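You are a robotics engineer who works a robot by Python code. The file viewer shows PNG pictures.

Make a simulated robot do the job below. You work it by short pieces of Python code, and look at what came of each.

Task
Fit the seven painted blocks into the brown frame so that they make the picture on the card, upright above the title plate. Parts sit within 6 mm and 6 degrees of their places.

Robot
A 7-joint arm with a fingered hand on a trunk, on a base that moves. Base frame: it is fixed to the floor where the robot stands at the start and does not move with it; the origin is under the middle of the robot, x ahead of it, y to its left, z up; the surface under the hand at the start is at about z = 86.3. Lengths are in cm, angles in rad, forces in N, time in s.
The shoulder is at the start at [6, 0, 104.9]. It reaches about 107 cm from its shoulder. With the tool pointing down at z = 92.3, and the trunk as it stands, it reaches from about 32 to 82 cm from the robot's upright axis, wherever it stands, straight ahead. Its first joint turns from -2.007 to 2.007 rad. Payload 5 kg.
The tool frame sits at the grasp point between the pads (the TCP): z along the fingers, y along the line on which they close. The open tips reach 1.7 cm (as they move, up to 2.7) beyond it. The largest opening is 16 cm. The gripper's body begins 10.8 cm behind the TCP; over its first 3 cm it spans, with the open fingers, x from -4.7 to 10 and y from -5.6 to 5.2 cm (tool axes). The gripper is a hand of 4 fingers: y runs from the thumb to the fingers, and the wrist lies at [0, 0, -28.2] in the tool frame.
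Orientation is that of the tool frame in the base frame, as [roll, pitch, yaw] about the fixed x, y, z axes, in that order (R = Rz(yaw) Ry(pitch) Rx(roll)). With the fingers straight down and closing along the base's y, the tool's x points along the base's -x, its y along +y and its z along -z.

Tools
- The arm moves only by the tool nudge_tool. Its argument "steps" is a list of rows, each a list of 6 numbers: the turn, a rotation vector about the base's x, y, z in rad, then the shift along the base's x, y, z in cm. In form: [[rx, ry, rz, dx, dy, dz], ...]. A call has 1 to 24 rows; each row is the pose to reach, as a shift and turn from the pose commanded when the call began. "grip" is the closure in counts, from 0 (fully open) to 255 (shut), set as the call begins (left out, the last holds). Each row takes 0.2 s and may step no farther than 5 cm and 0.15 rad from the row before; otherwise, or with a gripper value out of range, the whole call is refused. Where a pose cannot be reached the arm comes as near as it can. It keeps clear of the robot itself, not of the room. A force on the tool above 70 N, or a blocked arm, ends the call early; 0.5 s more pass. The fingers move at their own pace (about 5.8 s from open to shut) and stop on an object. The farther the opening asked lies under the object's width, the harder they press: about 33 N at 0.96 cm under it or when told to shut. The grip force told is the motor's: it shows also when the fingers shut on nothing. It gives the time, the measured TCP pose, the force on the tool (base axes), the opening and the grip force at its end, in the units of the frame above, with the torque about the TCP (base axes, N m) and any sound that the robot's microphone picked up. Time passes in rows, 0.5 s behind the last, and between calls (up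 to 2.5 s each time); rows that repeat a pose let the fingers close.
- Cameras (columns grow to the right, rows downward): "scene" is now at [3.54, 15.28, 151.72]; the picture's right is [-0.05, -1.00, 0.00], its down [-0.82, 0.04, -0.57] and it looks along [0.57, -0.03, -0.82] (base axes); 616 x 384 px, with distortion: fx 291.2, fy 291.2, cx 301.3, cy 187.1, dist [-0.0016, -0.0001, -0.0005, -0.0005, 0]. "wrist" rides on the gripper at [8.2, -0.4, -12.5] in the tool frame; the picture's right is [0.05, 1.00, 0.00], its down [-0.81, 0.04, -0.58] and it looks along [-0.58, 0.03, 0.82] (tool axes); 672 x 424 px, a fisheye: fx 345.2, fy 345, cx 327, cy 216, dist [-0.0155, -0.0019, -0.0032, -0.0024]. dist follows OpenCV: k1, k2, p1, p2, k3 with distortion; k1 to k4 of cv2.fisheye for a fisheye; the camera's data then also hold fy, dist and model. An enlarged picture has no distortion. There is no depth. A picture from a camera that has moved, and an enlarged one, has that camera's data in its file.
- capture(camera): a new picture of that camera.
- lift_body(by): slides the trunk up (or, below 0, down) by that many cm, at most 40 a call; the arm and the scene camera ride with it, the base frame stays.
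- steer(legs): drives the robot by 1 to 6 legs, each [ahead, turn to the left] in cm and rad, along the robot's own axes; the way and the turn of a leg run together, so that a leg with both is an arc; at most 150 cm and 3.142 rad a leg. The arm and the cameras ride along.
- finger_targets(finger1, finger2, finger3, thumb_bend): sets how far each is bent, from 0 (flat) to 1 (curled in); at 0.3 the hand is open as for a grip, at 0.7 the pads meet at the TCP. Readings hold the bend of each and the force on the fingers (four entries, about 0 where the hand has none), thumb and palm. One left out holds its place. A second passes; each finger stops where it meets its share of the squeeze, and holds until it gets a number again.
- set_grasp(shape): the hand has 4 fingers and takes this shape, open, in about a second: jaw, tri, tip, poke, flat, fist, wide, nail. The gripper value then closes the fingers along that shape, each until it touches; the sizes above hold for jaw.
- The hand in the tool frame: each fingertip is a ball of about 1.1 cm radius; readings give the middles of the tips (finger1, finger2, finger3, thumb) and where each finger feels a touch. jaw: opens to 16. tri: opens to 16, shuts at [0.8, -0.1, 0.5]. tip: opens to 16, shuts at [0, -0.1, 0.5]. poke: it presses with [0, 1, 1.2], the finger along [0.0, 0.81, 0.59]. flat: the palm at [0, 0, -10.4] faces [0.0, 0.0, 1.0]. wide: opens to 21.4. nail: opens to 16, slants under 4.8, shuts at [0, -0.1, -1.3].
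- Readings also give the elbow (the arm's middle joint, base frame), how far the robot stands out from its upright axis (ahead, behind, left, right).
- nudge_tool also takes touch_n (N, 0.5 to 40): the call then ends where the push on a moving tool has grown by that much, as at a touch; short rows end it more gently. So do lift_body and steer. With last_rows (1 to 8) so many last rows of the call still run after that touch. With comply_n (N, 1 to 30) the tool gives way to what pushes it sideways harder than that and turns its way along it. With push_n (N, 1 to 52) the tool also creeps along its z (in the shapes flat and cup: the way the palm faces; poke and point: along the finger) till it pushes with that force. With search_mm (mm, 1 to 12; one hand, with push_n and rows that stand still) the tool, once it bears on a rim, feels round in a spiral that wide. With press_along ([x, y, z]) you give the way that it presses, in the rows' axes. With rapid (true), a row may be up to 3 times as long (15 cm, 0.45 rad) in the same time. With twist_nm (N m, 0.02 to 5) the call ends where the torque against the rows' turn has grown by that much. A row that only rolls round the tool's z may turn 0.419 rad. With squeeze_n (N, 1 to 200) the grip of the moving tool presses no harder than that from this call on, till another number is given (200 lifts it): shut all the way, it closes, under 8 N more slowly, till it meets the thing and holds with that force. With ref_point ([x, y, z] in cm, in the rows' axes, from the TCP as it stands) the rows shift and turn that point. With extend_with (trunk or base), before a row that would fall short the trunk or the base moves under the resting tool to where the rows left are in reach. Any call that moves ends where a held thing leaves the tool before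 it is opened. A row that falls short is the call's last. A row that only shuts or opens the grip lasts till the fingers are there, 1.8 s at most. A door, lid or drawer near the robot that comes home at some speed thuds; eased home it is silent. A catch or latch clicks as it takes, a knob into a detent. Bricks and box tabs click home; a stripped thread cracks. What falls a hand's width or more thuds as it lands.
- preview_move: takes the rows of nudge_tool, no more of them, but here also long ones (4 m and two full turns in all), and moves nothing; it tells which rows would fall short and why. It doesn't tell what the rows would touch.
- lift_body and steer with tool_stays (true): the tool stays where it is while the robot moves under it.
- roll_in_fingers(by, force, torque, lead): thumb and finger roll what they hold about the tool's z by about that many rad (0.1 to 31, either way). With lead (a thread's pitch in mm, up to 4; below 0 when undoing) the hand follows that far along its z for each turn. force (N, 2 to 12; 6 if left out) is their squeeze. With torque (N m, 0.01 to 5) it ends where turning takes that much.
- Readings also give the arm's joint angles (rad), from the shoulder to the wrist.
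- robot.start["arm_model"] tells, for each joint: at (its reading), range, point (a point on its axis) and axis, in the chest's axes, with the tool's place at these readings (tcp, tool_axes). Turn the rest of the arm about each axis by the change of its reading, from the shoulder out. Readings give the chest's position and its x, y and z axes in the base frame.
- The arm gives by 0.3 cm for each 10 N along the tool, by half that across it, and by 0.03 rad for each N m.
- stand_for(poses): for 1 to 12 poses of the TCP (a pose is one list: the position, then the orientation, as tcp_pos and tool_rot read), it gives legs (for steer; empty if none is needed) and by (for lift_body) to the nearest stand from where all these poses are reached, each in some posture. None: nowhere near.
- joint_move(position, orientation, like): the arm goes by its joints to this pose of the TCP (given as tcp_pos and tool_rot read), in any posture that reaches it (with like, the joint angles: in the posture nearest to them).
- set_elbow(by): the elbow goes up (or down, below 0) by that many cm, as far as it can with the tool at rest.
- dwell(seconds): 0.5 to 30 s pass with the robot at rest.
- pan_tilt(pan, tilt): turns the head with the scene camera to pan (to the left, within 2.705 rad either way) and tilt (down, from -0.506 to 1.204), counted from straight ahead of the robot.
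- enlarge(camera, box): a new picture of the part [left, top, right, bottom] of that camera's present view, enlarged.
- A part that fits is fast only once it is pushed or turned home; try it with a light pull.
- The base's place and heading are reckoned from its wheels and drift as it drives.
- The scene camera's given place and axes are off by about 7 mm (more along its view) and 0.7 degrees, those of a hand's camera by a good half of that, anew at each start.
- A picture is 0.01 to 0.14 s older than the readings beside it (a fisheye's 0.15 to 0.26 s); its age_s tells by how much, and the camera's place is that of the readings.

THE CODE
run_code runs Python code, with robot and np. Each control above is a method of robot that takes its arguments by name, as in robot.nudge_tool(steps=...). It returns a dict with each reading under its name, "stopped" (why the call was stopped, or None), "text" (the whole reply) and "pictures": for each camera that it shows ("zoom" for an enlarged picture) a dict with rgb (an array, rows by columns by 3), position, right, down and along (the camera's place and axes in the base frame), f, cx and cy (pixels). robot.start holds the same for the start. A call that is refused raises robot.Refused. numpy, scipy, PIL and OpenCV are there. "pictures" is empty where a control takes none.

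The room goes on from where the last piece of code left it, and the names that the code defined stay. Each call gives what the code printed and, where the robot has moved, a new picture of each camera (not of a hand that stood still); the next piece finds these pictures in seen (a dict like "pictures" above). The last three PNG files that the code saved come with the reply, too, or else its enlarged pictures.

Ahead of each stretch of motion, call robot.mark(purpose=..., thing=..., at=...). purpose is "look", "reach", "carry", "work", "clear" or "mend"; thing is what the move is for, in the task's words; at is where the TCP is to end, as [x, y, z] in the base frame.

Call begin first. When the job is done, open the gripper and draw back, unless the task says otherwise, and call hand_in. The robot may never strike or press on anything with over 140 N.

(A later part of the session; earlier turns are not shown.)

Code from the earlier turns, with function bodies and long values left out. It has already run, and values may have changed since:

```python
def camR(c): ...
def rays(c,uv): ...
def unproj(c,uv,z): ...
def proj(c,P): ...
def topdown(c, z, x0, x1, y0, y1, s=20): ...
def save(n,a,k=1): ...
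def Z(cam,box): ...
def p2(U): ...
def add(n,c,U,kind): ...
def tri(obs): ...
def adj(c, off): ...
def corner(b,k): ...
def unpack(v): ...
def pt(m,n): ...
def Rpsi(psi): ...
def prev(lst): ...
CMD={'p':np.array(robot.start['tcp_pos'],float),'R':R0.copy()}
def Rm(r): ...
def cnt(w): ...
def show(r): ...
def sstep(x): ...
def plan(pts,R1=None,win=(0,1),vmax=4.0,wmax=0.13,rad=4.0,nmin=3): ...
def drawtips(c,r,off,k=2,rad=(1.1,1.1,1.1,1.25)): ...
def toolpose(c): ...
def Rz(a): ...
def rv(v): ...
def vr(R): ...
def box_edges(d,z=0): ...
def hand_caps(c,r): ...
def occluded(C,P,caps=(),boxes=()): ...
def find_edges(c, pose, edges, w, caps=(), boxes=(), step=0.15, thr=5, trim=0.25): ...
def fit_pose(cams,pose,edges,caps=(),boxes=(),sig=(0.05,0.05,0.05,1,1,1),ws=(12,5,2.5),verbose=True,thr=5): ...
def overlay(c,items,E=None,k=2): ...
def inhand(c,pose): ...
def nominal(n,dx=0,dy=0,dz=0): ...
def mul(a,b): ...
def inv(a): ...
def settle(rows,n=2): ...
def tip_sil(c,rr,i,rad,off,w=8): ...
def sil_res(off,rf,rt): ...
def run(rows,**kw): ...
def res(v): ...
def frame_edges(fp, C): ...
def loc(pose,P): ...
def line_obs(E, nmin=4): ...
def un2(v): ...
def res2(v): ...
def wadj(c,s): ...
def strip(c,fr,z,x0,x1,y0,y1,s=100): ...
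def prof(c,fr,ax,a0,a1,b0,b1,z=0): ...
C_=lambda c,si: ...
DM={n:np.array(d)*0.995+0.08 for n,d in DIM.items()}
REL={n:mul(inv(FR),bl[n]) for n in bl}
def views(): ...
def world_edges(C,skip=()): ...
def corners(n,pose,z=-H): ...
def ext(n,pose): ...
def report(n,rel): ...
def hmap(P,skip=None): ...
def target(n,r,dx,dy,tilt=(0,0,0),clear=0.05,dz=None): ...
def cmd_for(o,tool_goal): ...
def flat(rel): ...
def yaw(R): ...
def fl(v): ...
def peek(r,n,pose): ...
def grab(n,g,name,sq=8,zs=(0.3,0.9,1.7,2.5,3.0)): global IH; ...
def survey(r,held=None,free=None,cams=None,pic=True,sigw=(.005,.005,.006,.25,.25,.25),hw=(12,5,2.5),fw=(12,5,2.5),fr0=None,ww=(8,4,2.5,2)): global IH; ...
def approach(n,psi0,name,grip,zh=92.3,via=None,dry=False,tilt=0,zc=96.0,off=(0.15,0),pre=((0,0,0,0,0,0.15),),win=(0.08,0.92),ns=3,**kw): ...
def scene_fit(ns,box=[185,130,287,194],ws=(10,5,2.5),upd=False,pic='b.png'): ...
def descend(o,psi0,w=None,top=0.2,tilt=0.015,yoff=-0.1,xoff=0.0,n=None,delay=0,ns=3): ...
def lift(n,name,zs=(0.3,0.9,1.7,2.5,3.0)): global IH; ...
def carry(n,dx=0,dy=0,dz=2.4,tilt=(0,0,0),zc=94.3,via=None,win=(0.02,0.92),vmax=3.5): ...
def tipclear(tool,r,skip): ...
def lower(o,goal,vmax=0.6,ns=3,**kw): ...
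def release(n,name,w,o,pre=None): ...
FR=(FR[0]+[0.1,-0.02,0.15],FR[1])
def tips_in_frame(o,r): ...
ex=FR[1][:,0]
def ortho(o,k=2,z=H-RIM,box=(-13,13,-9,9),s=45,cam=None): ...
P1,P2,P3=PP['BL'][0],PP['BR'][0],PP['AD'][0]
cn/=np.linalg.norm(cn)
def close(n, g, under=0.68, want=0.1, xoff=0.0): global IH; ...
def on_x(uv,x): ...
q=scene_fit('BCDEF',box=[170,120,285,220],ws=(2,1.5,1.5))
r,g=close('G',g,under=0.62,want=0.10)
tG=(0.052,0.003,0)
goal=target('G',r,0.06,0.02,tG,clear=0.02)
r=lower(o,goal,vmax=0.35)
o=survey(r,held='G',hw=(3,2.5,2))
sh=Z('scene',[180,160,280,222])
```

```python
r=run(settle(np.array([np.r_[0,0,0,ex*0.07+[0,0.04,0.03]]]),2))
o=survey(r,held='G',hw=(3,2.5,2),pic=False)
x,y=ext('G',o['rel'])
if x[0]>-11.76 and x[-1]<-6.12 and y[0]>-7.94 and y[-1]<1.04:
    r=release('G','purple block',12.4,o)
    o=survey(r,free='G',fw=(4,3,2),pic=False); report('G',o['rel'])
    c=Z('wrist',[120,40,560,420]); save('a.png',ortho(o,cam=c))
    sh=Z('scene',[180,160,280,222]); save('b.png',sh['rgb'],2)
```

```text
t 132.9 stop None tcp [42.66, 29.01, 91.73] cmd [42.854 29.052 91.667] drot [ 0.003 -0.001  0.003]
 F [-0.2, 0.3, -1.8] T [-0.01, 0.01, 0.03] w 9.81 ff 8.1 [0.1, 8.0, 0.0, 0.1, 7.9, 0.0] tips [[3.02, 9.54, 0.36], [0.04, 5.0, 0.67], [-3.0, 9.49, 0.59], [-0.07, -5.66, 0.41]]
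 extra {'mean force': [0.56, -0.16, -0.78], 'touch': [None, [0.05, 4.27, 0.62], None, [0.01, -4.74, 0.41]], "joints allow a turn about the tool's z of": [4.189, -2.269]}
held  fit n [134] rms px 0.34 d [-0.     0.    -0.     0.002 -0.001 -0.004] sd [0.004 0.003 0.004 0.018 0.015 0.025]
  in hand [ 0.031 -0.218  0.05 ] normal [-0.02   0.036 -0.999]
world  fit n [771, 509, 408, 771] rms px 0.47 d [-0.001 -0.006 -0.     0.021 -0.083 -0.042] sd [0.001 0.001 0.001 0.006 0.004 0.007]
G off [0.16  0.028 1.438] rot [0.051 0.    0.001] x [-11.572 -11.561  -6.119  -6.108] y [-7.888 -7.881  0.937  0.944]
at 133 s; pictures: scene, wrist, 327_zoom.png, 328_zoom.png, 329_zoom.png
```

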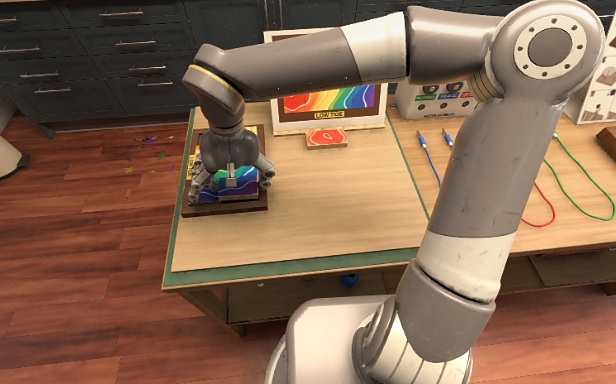

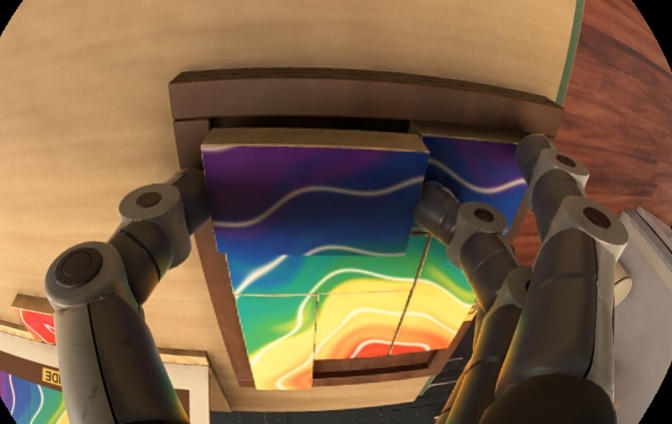

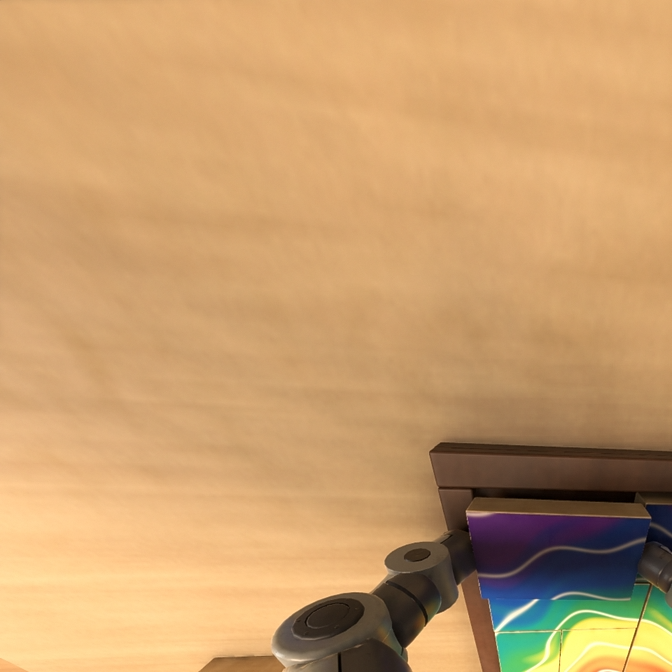

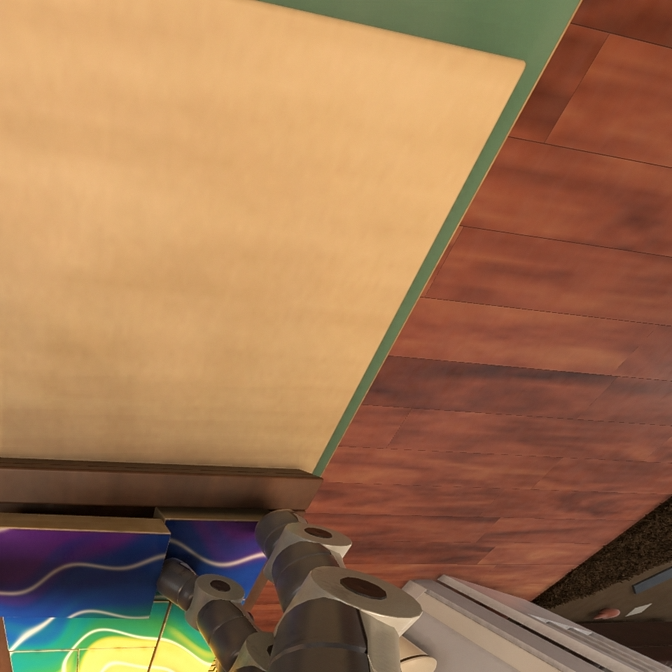

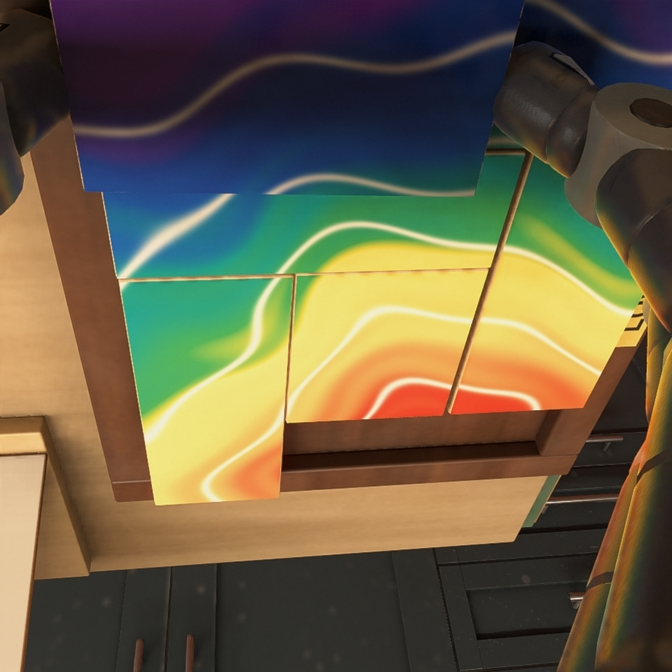

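```python
r=release('G','purple block',12.4,o)
o=survey(r,free='G',fw=(4,3,2),pic=False); report('G',o['rel'])
c=Z('wrist',[120,40,560,420]); save('a.png',ortho(o,cam=c))
sh=Z('scene',[180,160,280,222]); save('b.png',sh['rgb'],2)
```

```text
t 134.7 stop None tcp [42.83, 28.94, 91.51] cmd [42.854 29.052 91.667] drot [0.002 0.002 0.005]
 F [-0.1, 0.3, -0.5] T [0.01, -0.01, -0.02] w 12.48 ff 0.0 [0.0, 0.1, 0.1, 0.0, 0.0, 0.1] tips [[3.06, 12.45, -1.53], [0.01, 7.22, 0.62], [-3.03, 12.42, -1.57], [-0.01, -7.42, 0.43]]
 extra {'mean force': [0.19, 0.04, 0.36], "joints allow a turn about the tool's z of": [4.189, -2.269]}
[0.02, 0.39, 0.02, 0.39]
world  fit n [1065, 659, 615, 1038] rms px 0.53 d [-0.004 -0.003 -0.002  0.016 -0.198 -0.008] sd [0.001 0.001 0.    0.006 0.004 0.005]
free  fit n [142] rms px 0.34 d [ 0.    -0.    -0.002  0.016  0.108  0.117] sd [0.002 0.002 0.004 0.025 0.015 0.04 ]
  in tool [ 0.056 -0.137  1.281] axes [-0.005  0.996  0.088] [-0.022  0.088 -0.996]
G off [0.181 0.134 0.118] rot [ 0.    -0.    -0.001] x [-11.55  -11.54   -6.097  -6.087] y [-7.787 -7.781  1.049  1.055]
at 135 s; pictures: scene, wrist, a.png, b.png
```

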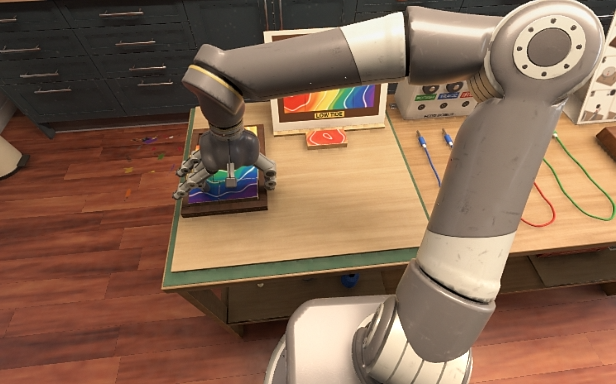

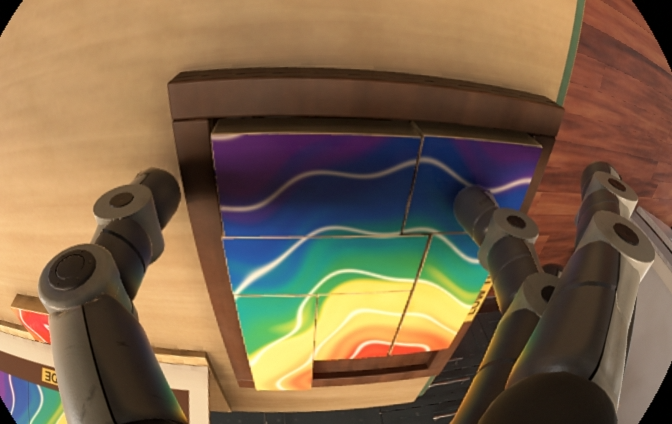

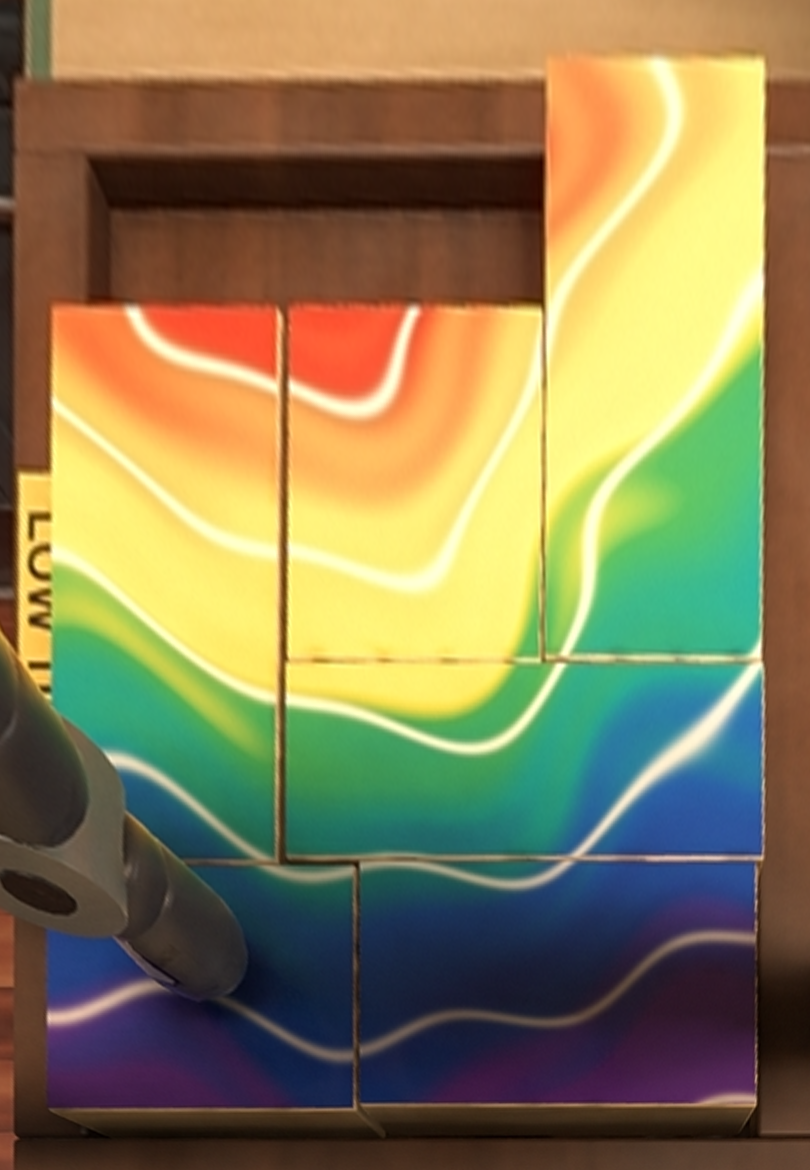

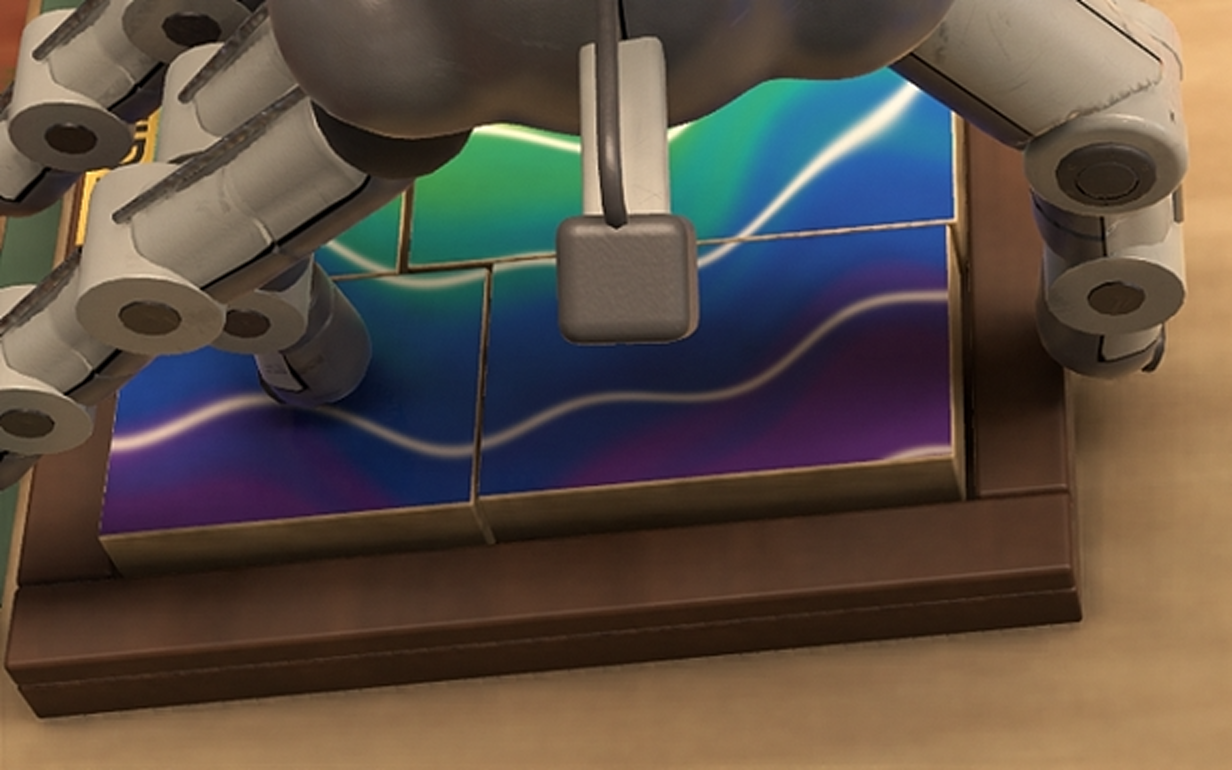

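```python
REL['G']=(nominal('G',0.13,0.11)[0],nominal('G')[1])
rows=approach('A',0,'red block',None,tilt=0.024,pre=None,off=(0.0,0),vmax=3.5,dry=True,zc=95.3)
def hand_pts(block=False):
    P=[[x,y,z] for x in (-5,5) for y,z in [(-9.5,1.8),(-9.5,-7),(13.6,-0.2),(13.6,-3),(11,1.8),(9,-9),(5.6,-11),(-5.6,-11),(5.6,-17),(-5.6,-17)] if abs(y)<9.4 or y>0]
    P=[[np.sign(x)*4.3 if z>-10 else x,y,z] for x,y,z in P]+[[x,-9.5,z] for x in (-1.5,1.5) for z in (1.8,-7)]+[[11,y,z] for y in (-2,2) for z in (-11,-15)]+[[-7.5,y,z] for y in (-3,3) for z in (-16,-22)]
    return np.array(P,float)
def card_gap(rows):
    out=[]
    for q in rows:
        P=hand_pts()@(rv(q[:3])@CMD['R']).T+CMD['p']+q[3:]
        d=(P-P1)@cn; e=np.maximum(P[:,1]-21.4,0); out.append(np.where(e>0,np.hypot(np.maximum(d,0),e),d).min())
    return np.array(out)
cg=card_gap(rows); print(cg); assert cg.min()>1
b=mul(FR,REL['A']); robot.mark(purpose='reach',thing='red block',at=fl([b[0][0],b[0][1],89.25]))
r=run(settle(rows,3))
o=survey(r,free='A'); print(o['rel'][0]-REL['A'][0],yaw(o['rel'][1])-yaw(REL['A'][1]))
q=scene_fit('BCDEFG',box=[170,120,285,220],ws=(1.5,1.2,1.2))
```

```text
13 rows
every row is in reach
fingertips at the last pose, as now bent (base frame): [[56.0, 18.6, 94.0], [59.2, 13.6, 91.8], [61.9, 18.9, 94.0], [59.9, -1.0, 91.6]]
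[17.368 17.982 17.538 16.047 14.426 12.805 11.122  8.272  5.788  3.964  2.383  1.6    1.381]
t 138.0 stop None tcp [59.66, 6.31, 92.27] cmd [59.561  6.387 92.3  ] drot [0.    0.003 0.002]
 F [1.2, -0.5, -0.4] T [-0.03, 0.02, 0.01] w 12.47 ff 0.1 [0.1, 0.0, 0.0, 0.1, 0.0, 0.0] tips [[3.06, 12.45, -1.53], [0.01, 7.22, 0.62], [-3.03, 12.42, -1.57], [-0.01, -7.42, 0.43]]
 extra {'mean force': [-0.21, -0.1, -0.15], "joints allow a turn about the tool's z of": [4.712, -1.571]}
world  fit n [0, 0, 466, 0] rms px 0.45 d [-0.005  0.002  0.004  0.124 -0.215  0.034] sd [0.002 0.003 0.002 0.015 0.056 0.036]
free  fit n [204] rms px 0.55 d [ 0.    -0.    -0.006 -0.112  0.165 -0.133] sd [0.002 0.002 0.004 0.021 0.014 0.031]
  in tool [0.043 0.052 3.2  ] axes [-1.    -0.002 -0.001] [ 0.001  0.029 -1.   ]
[-0.103  0.172 -0.132] -0.0055574933958319065
B off [ 0.055 -0.051 -0.   ] rot [ 0.     0.    -0.004] x [-6.064 -6.045  6.255  6.273] y [2.8   2.844 7.855 7.899]
C off [ 0.029 -0.089 -0.   ] rot [-0.     0.    -0.005] x [-1.607 -1.577  6.234  6.264] y [-3.036 -2.995  2.616  2.657]
D off [ 0.01 -0.04  0.  ] rot [ 0.    -0.    -0.002] x [-1.603 -1.591 11.711 11.722] y [-7.984 -7.952 -3.128 -3.096]
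E off [ 0.077 -0.05   0.   ] rot [ 0.   -0.    0.01] x [-6.103 -6.002 -1.745 -1.643] y [-7.984 -7.942  2.643  2.684]
F off [ 0.067  0.082 -0.   ] rot [-0.    -0.    -0.003] x [-11.67  -11.649  -6.217  -6.196] y [1.15  1.167 7.996 8.013]
G off [0.161 0.081 0.   ] rot [ 0.    -0.     0.003] x [-11.577 -11.554  -6.124  -6.101] y [-7.844 -7.829  0.992  1.007]
at 138 s; pictures: scene, wrist, a.png, b.png
```

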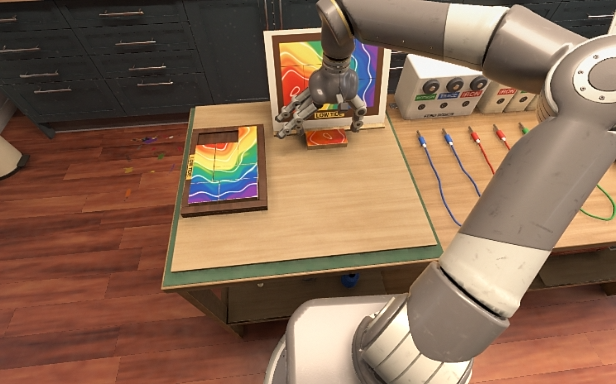

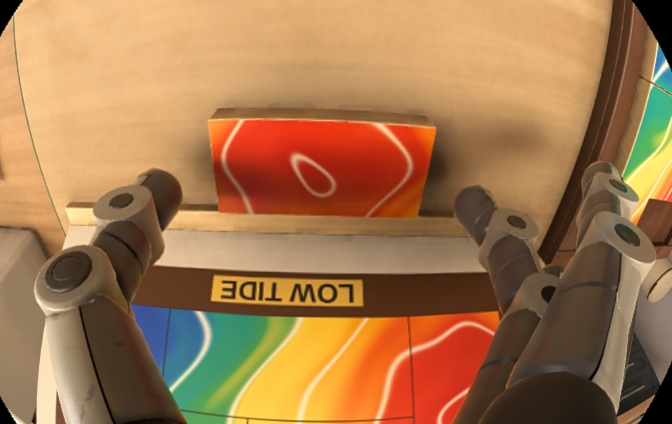

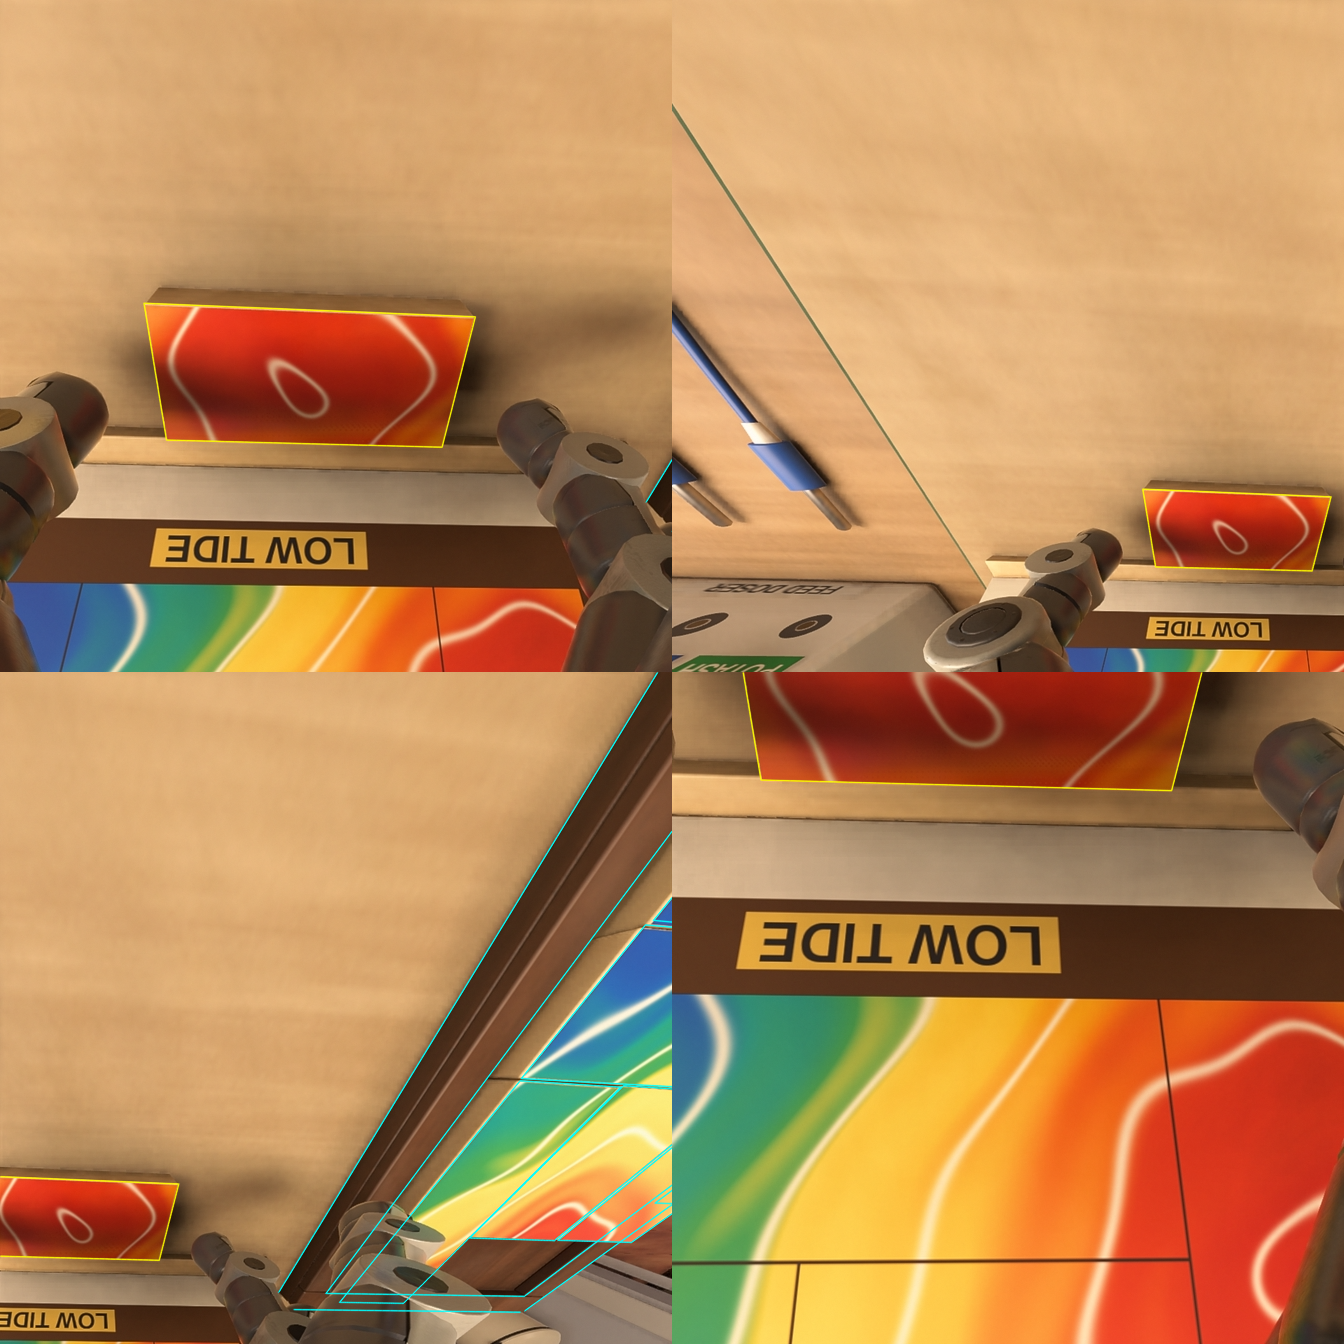

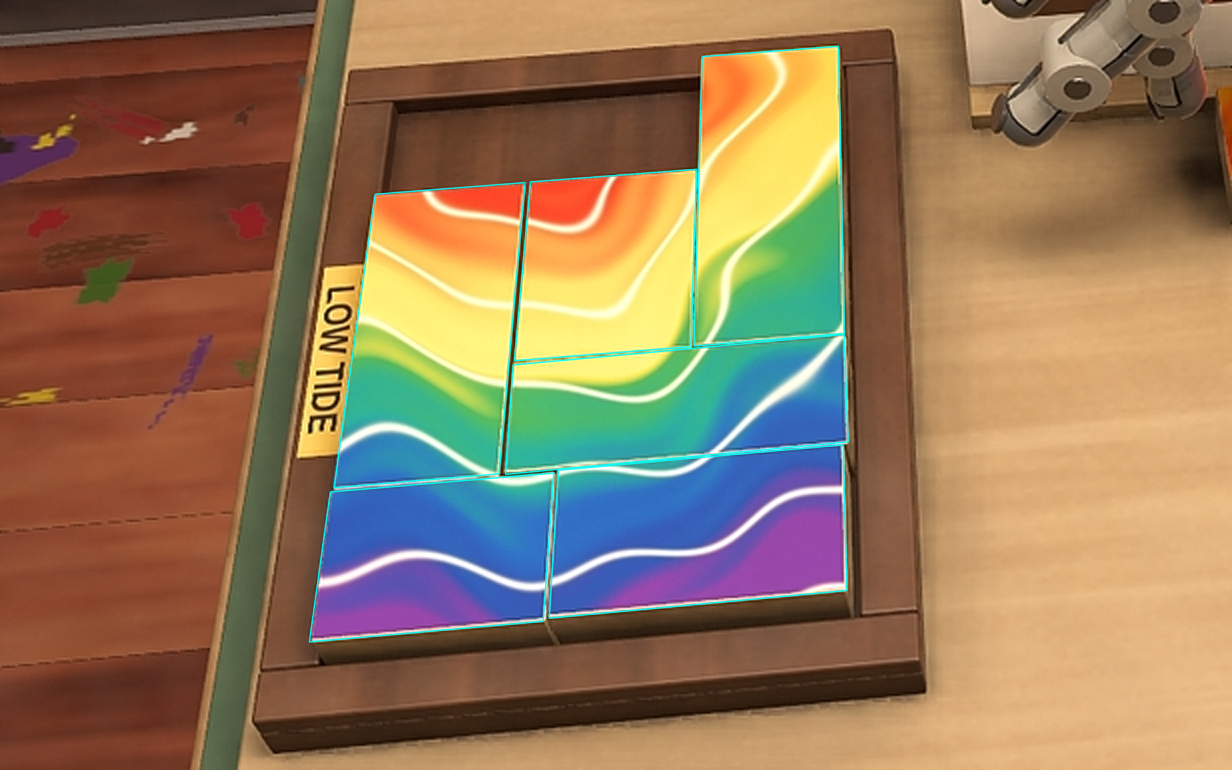

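```python
for n in 'BCDFG': REL[n]=flat(q[n])
REL['B']=(REL['B'][0]+[-0.02,0.015,0],REL['B'][1]); REL['C']=(REL['C'][0]+[-0.015,0,0],REL['C'][1])
o['pf']=(o['pf'][0],rv([-0.002,-0.003,0])@Rz(yaw(o['pf'][1])))
r=descend(o,0,top=0.26,tilt=0.026,yoff=-0.15,n=6)
g=peek(r,'A',o['pf'])
```

```text
move [-0.065  0.272 -2.935] [-0.001 -0.006 -0.002]
t 139.9 stop None tcp [59.42, 6.57, 89.14] cmd [59.496  6.659 89.365] drot [0.    0.002 0.004]
 F [0.0, 0.5, 0.8] T [0.0, -0.02, -0.02] w 12.47 ff 0.1 [0.1, 0.1, 0.0, 0.0, 0.1, 0.0] tips [[3.06, 12.45, -1.53], [0.01, 7.22, 0.62], [-3.03, 12.42, -1.57], [-0.01, -7.42, 0.43]]
 extra {'mean force': [0.36, 0.33, -0.11], "joints allow a turn about the tool's z of": [4.538, -1.571]}
  fit n [192] rms px 0.32 d [-0.     0.013  0.001  0.019  0.014  0.093] sd [0.007 0.005 0.005 0.017 0.019 0.023]
  in tool [-0.163 -0.219  0.318] x axis [-1.    -0.     0.013] normal [-0.013  0.023 -1.   ]
at 140 s; pictures: scene, wrist, a.png
```

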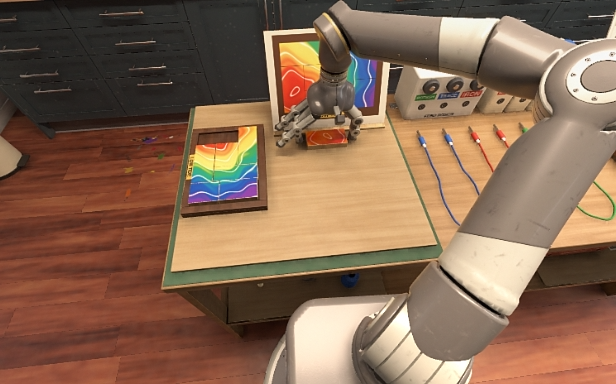

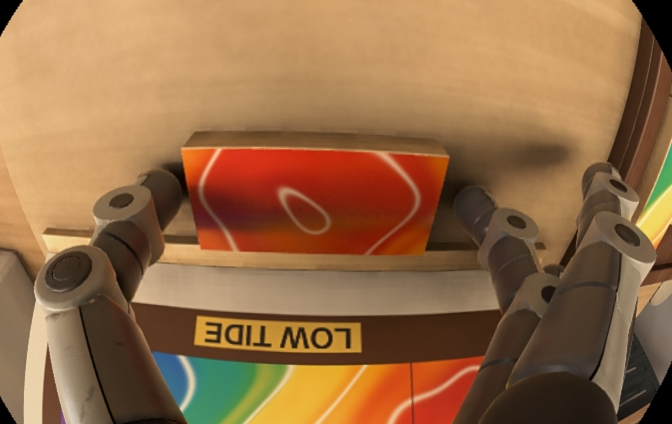

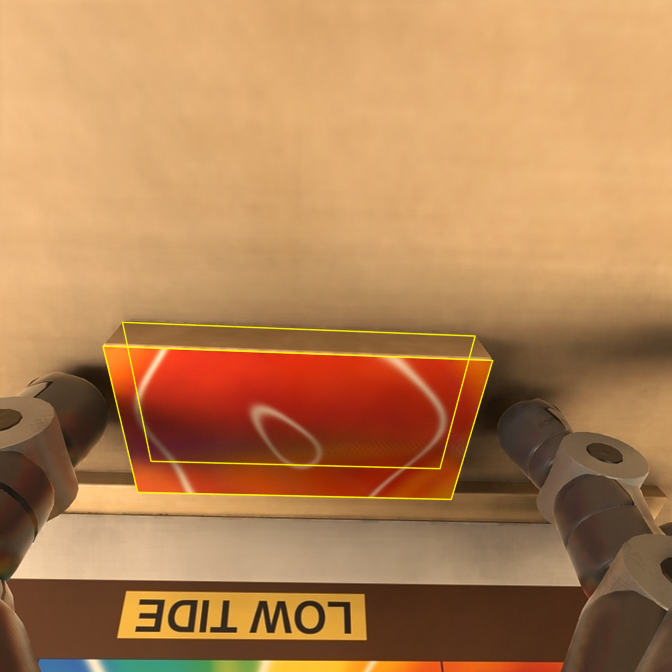

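```python
d=g['tp'][1]@[-0.13,0,0]
r=run([[0,0,0,d[0],d[1],-0.08]]*2,grip=cnt(DM['A'][1]-0.66),squeeze_n=6); print(r['bend'])
g=peek(r,'A',g['pf']); IH=g['ih']
if r['finger forces'][1]>3:
    r=lift('A','red block'); print(r['bend'])
    from scipy.interpolate import make_interp_spline
    tA=(-0.045,0,0); p0_,R0_=nominal('A',0,0,2.7); T=mul(mul(FR,(p0_,rv(tA)@R0_)),inv(IH)); T=(T[0]+[-0.2,0,0.0],T[1])
    n=24; t=np.linspace(0,1,500)
    def prof_(ramp):
        v=np.minimum(1,np.minimum(t,1-t)/ramp); c=np.cumsum(v); return np.interp(np.arange(1,n+1)/n,t,(c-c[0])/(c[-1]-c[0]))
    s=prof_(0.15); a=prof_(0.1); p=CMD['p']
    ctrl=np.array([p,[46,8,94.6],[46,24,94.6],[50,36,95],T[0]])
    from math import comb
    pos=sum(comb(4,k)*(s**k*(1-s)**(4-k))[:,None]*ctrl[k] for k in range(5))
    dpsi=(yaw(T[1]@CMD['R'].T))%(2*np.pi)-2*np.pi; rest=vr((Rz(dpsi)@CMD['R']).T@T[1]); print(dpsi,rest)
    rows=[]
    for ai,pi_ in zip(a,pos):
        w=vr(Rz(ai*dpsi)@CMD['R']@rv(ai*rest)@CMD['R'].T)
        if w[2]>0.5: w=w-2*np.pi*w/np.linalg.norm(w)
        rows.append(np.r_[w,pi_-p])
    rows=np.array(rows); print(card_gap(rows)); print(np.linalg.norm(np.diff(rows[:,:3],axis=0),axis=1).max(),np.linalg.norm(np.diff(rows[:,3:],axis=0),axis=1).max())
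    print(robot.preview_move(steps=rows.tolist())['text'])
```

```text
t 140.8 stop None tcp [59.65, 6.58, 89.25] cmd [59.625  6.665 89.285] drot [0.    0.002 0.004]
 F [0.3, -0.5, 0.7] T [-0.01, 0.01, 0.02] w 11.04 ff 0.0 [0.1, 0.0, 0.0, 0.0, 0.2, 0.0] tips [[3.02, 12.4, -1.51], [0.01, 6.33, 0.72], [-3.01, 12.41, -1.48], [0.0, -6.89, 0.37]]
 extra {'touch': [None, None, None, [-0.04, -5.58, 0.42]], "joints allow a turn about the tool's z of": [4.538, -1.571]}
[0.01, 0.44, 0.02, 0.42]
  fit n [174] rms px 0.27 d [ 0.001  0.002  0.004 -0.055  0.088 -0.09 ] sd [0.007 0.005 0.005 0.018 0.02  0.025]
  in tool [-0.014 -0.225  0.259] x axis [-1.    -0.     0.017] normal [-0.017  0.023 -1.   ]
at 141 s; pictures: scene, wrist, a.png
```

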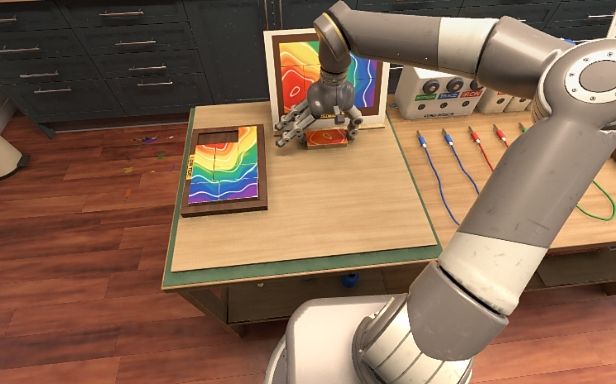

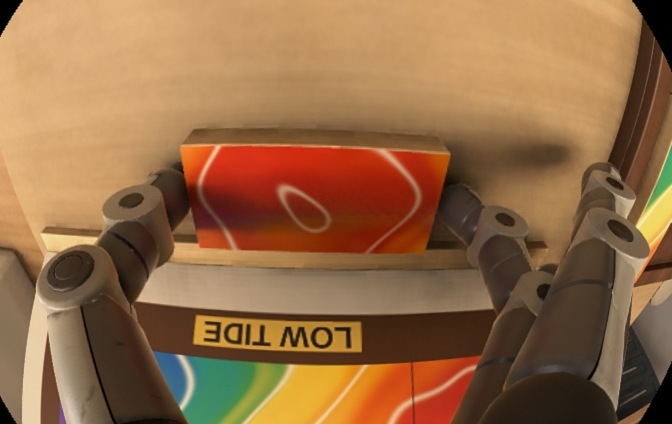

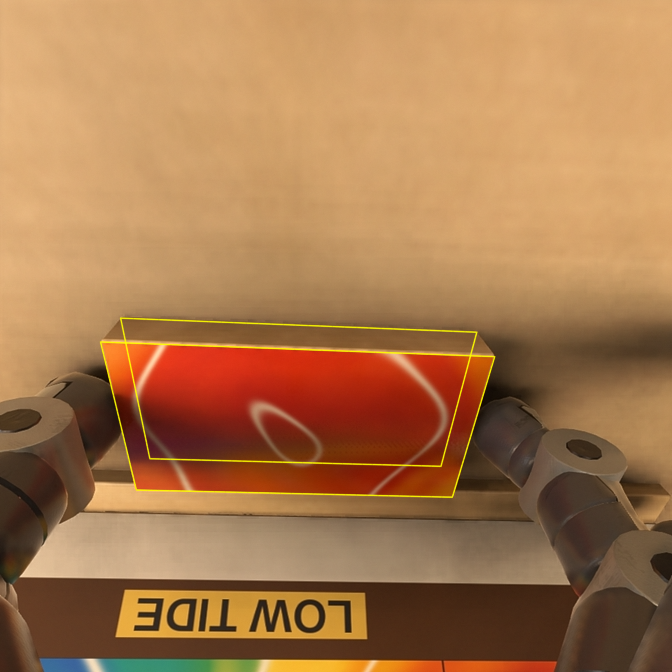

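```python
r=run([[0]*6]*4); print(r['bend'])
g=peek(r,'A',g['pf']); IH=g['ih']
if r['finger forces'][1]>3:
    r=lift('A','red block'); print(r['bend'])
    tA=(-0.045,0,0); p0_,R0_=nominal('A',0,0,2.7); T=mul(mul(FR,(p0_,rv(tA)@R0_)),inv(IH)); T=(T[0]+[-0.2,0,0.0],T[1])
    n=24; t=np.linspace(0,1,500)
    def prof_(ramp):
        v=np.minimum(1,np.minimum(t,1-t)/ramp); c=np.cumsum(v); return np.interp(np.arange(1,n+1)/n,t,(c-c[0])/(c[-1]-c[0]))
    s=prof_(0.15); a=prof_(0.1); p=CMD['p']
    ctrl=np.array([p,[46,8,94.6],[46,24,94.6],[50,36,95],T[0]])
    from math import comb
    pos=sum(comb(4,k)*(s**k*(1-s)**(4-k))[:,None]*ctrl[k] for k in range(5))
    dpsi=(yaw(T[1]@CMD['R'].T))%(2*np.pi)-2*np.pi; rest=vr((Rz(dpsi)@CMD['R']).T@T[1]); print(dpsi,rest)
    rows=[]
    for ai,pi_ in zip(a,pos):
        w=vr(Rz(ai*dpsi)@CMD['R']@rv(ai*rest)@CMD['R'].T)
        if w[2]>0.5: w=w-2*np.pi*w/np.linalg.norm(w)
        rows.append(np.r_[w,pi_-p])
    rows=np.array(rows); print(card_gap(rows)); print(np.linalg.norm(np.diff(rows[:,:3],axis=0),axis=1).max(),np.linalg.norm(np.diff(rows[:,3:],axis=0),axis=1).max())
    print(robot.preview_move(steps=rows.tolist())['text'])
```

```text
t 142.1 stop None tcp [59.65, 6.6, 89.26] cmd [59.625  6.665 89.285] drot [0.    0.002 0.005]
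 F [-0.6, 1.0, 0.2] T [-0.03, 0.02, -0.01] w 10.31 ff 5.4 [0.0, 5.6, 0.0, 0.0, 5.3, 0.1] tips [[2.97, 9.91, 0.33], [0.06, 6.12, 0.61], [-3.04, 10.01, 0.27], [0.04, -6.75, 0.34]]
 extra {'mean force': [-0.17, -0.02, 0.19], 'touch': [None, [0.0, 5.25, 0.6], None, [0.0, -5.58, 0.43]], "joints allow a turn about the tool's z of": [4.538, -1.571]}
[0.23, 0.45, 0.23, 0.44]
  fit n [166] rms px 0.29 d [-0.     0.     0.001 -0.009  0.097  0.005] sd [0.007 0.005 0.005 0.019 0.021 0.028]
  in tool [-0.019 -0.151  0.254] x axis [-1.     0.001  0.018] normal [-0.018  0.022 -1.   ]
t 143.6 stop None tcp [59.55, 6.69, 92.36] cmd [59.625  6.665 92.285] drot [0.    0.002 0.005]
 F [-0.8, 0.5, -0.4] T [0.0, -0.02, 0.01] w 11.46 ff 6.0 [0.0, 5.2, 0.0, 0.0, 5.1, 0.0] tips [[2.97, 9.55, 0.38], [0.06, 6.12, 0.61], [-3.02, 9.48, 0.39], [0.04, -6.75, 0.34]]
 extra {'touch': [None, [0.06, 5.29, 0.59], None, [-0.07, -5.55, 0.53]], "joints allow a turn about the tool's z of": [4.538, -1.571]}
  fit n [172] rms px 0.28 d [-0.006 -0.001  0.002  0.003 -0.055  0.074] sd [0.007 0.005 0.005 0.019 0.022 0.028]
  in tool [-0.02  -0.204  0.179] x axis [-1.     0.002  0.017] normal [-0.017  0.028 -0.999]
[0.27, 0.45, 0.26, 0.39]
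-3.1412750276390353 [-0.05  -0.011 -0.   ]
[1.342 1.501 1.813 2.497 2.813 3.02  3.166 3.291 3.427 3.599 3.825 4.114 4.469 4.885 5.349 5.779 5.253 4.652 3.975 3.219 2.375 1.619 1.346 1.309]
0.14548906654367783 2.1483264626912923
every row is in reach
fingertips at the last pose, as now bent (base frame): [[63.7, 26.2, 93.3], [60.6, 29.4, 92.9], [57.7, 25.9, 93.4], [60.0, 42.2, 92.2]]
at 144 s; pictures: scene, wrist, a.png
```

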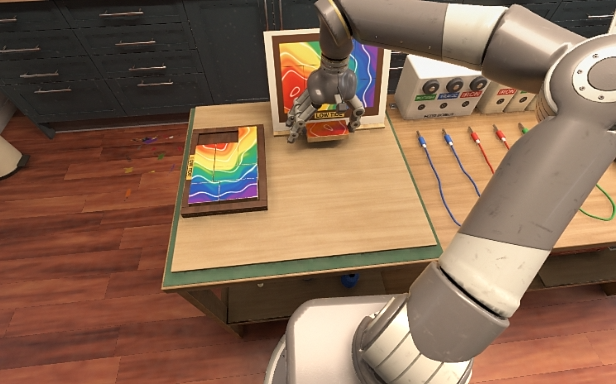

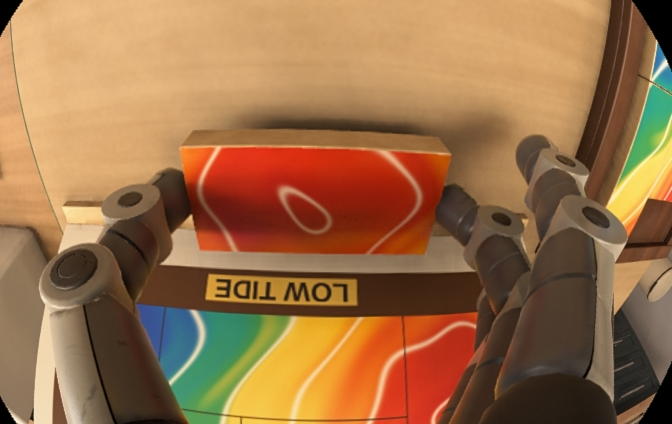

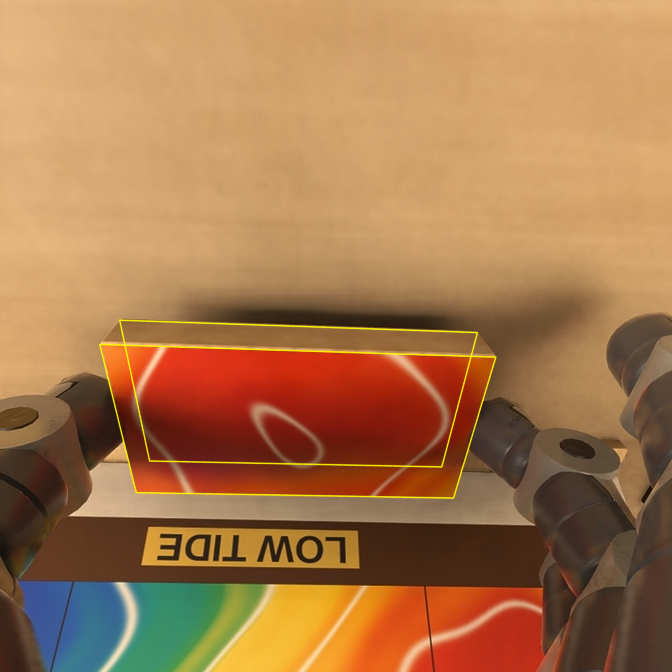

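```python
r=run(rows); assert not r['stopped']
r=run([[0]*6]*2)
o=survey(r,held='A'); print(r['bend'])
goal=target('A',r,0.0,-0.03,(-0.045,0,0),clear=0.05)
```

```text
t 148.9 stop None tcp [60.5, 35.62, 93.1] cmd [60.332 35.569 93.16 ] drot [-0.003 -0.004  0.004]
 F [0.4, -0.7, -0.8] T [0.0, 0.01, -0.02] w 11.45 ff 6.1 [0.0, 5.3, 0.0, 0.1, 5.2, 0.1] tips [[2.97, 9.55, 0.38], [0.06, 6.12, 0.61], [-3.02, 9.48, 0.39], [0.04, -6.75, 0.34]]
 extra {'touch': [None, [-0.01, 5.24, 0.58], None, [-0.01, -5.63, 0.46]], "joints allow a turn about the tool's z of": [1.047, -4.887]}
t 149.4 stop None tcp [60.46, 35.6, 93.12] cmd [60.332 35.569 93.16 ] drot [-0.003 -0.003  0.004]
 F [0.4, 0.4, -0.9] T [-0.02, 0.0, 0.0] w 11.45 ff 6.0 [0.0, 5.2, 0.0, 0.1, 5.1, 0.1] tips [[2.97, 9.55, 0.38], [0.06, 6.12, 0.61], [-3.02, 9.48, 0.39], [0.04, -6.75, 0.34]]
 extra {'mean force': [0.16, 0.19, -0.82], 'touch': [None, [0.05, 5.23, 0.61], None, [0.01, -5.54, 0.49]], "joints allow a turn about the tool's z of": [1.047, -4.887]}
held  fit n [179] rms px 0.40 d [ 0.004  0.003 -0.001 -0.    -0.009 -0.006] sd [0.009 0.006 0.006 0.02  0.025 0.029]
  in hand [-0.021 -0.196  0.186] normal [-0.014  0.032 -0.999]
world  fit n [1046, 549, 375, 1164] rms px 0.51 d [-0.     0.003  0.    -0.132  0.085 -0.11 ] sd [0.001 0.001 0.001 0.008 0.004 0.007]
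A off [-0.045 -0.121  2.839] rot [-0.043 -0.003  0.003] x [ 6.312  6.344 11.665 11.698] y [-3.037 -3.021  7.779  7.795]
[0.27, 0.45, 0.26, 0.39]
clearances [0.559 0.05  0.572 0.183 0.944] dz 1.1873125677056002
at 149 s; pictures: scene, wrist, a.png
```

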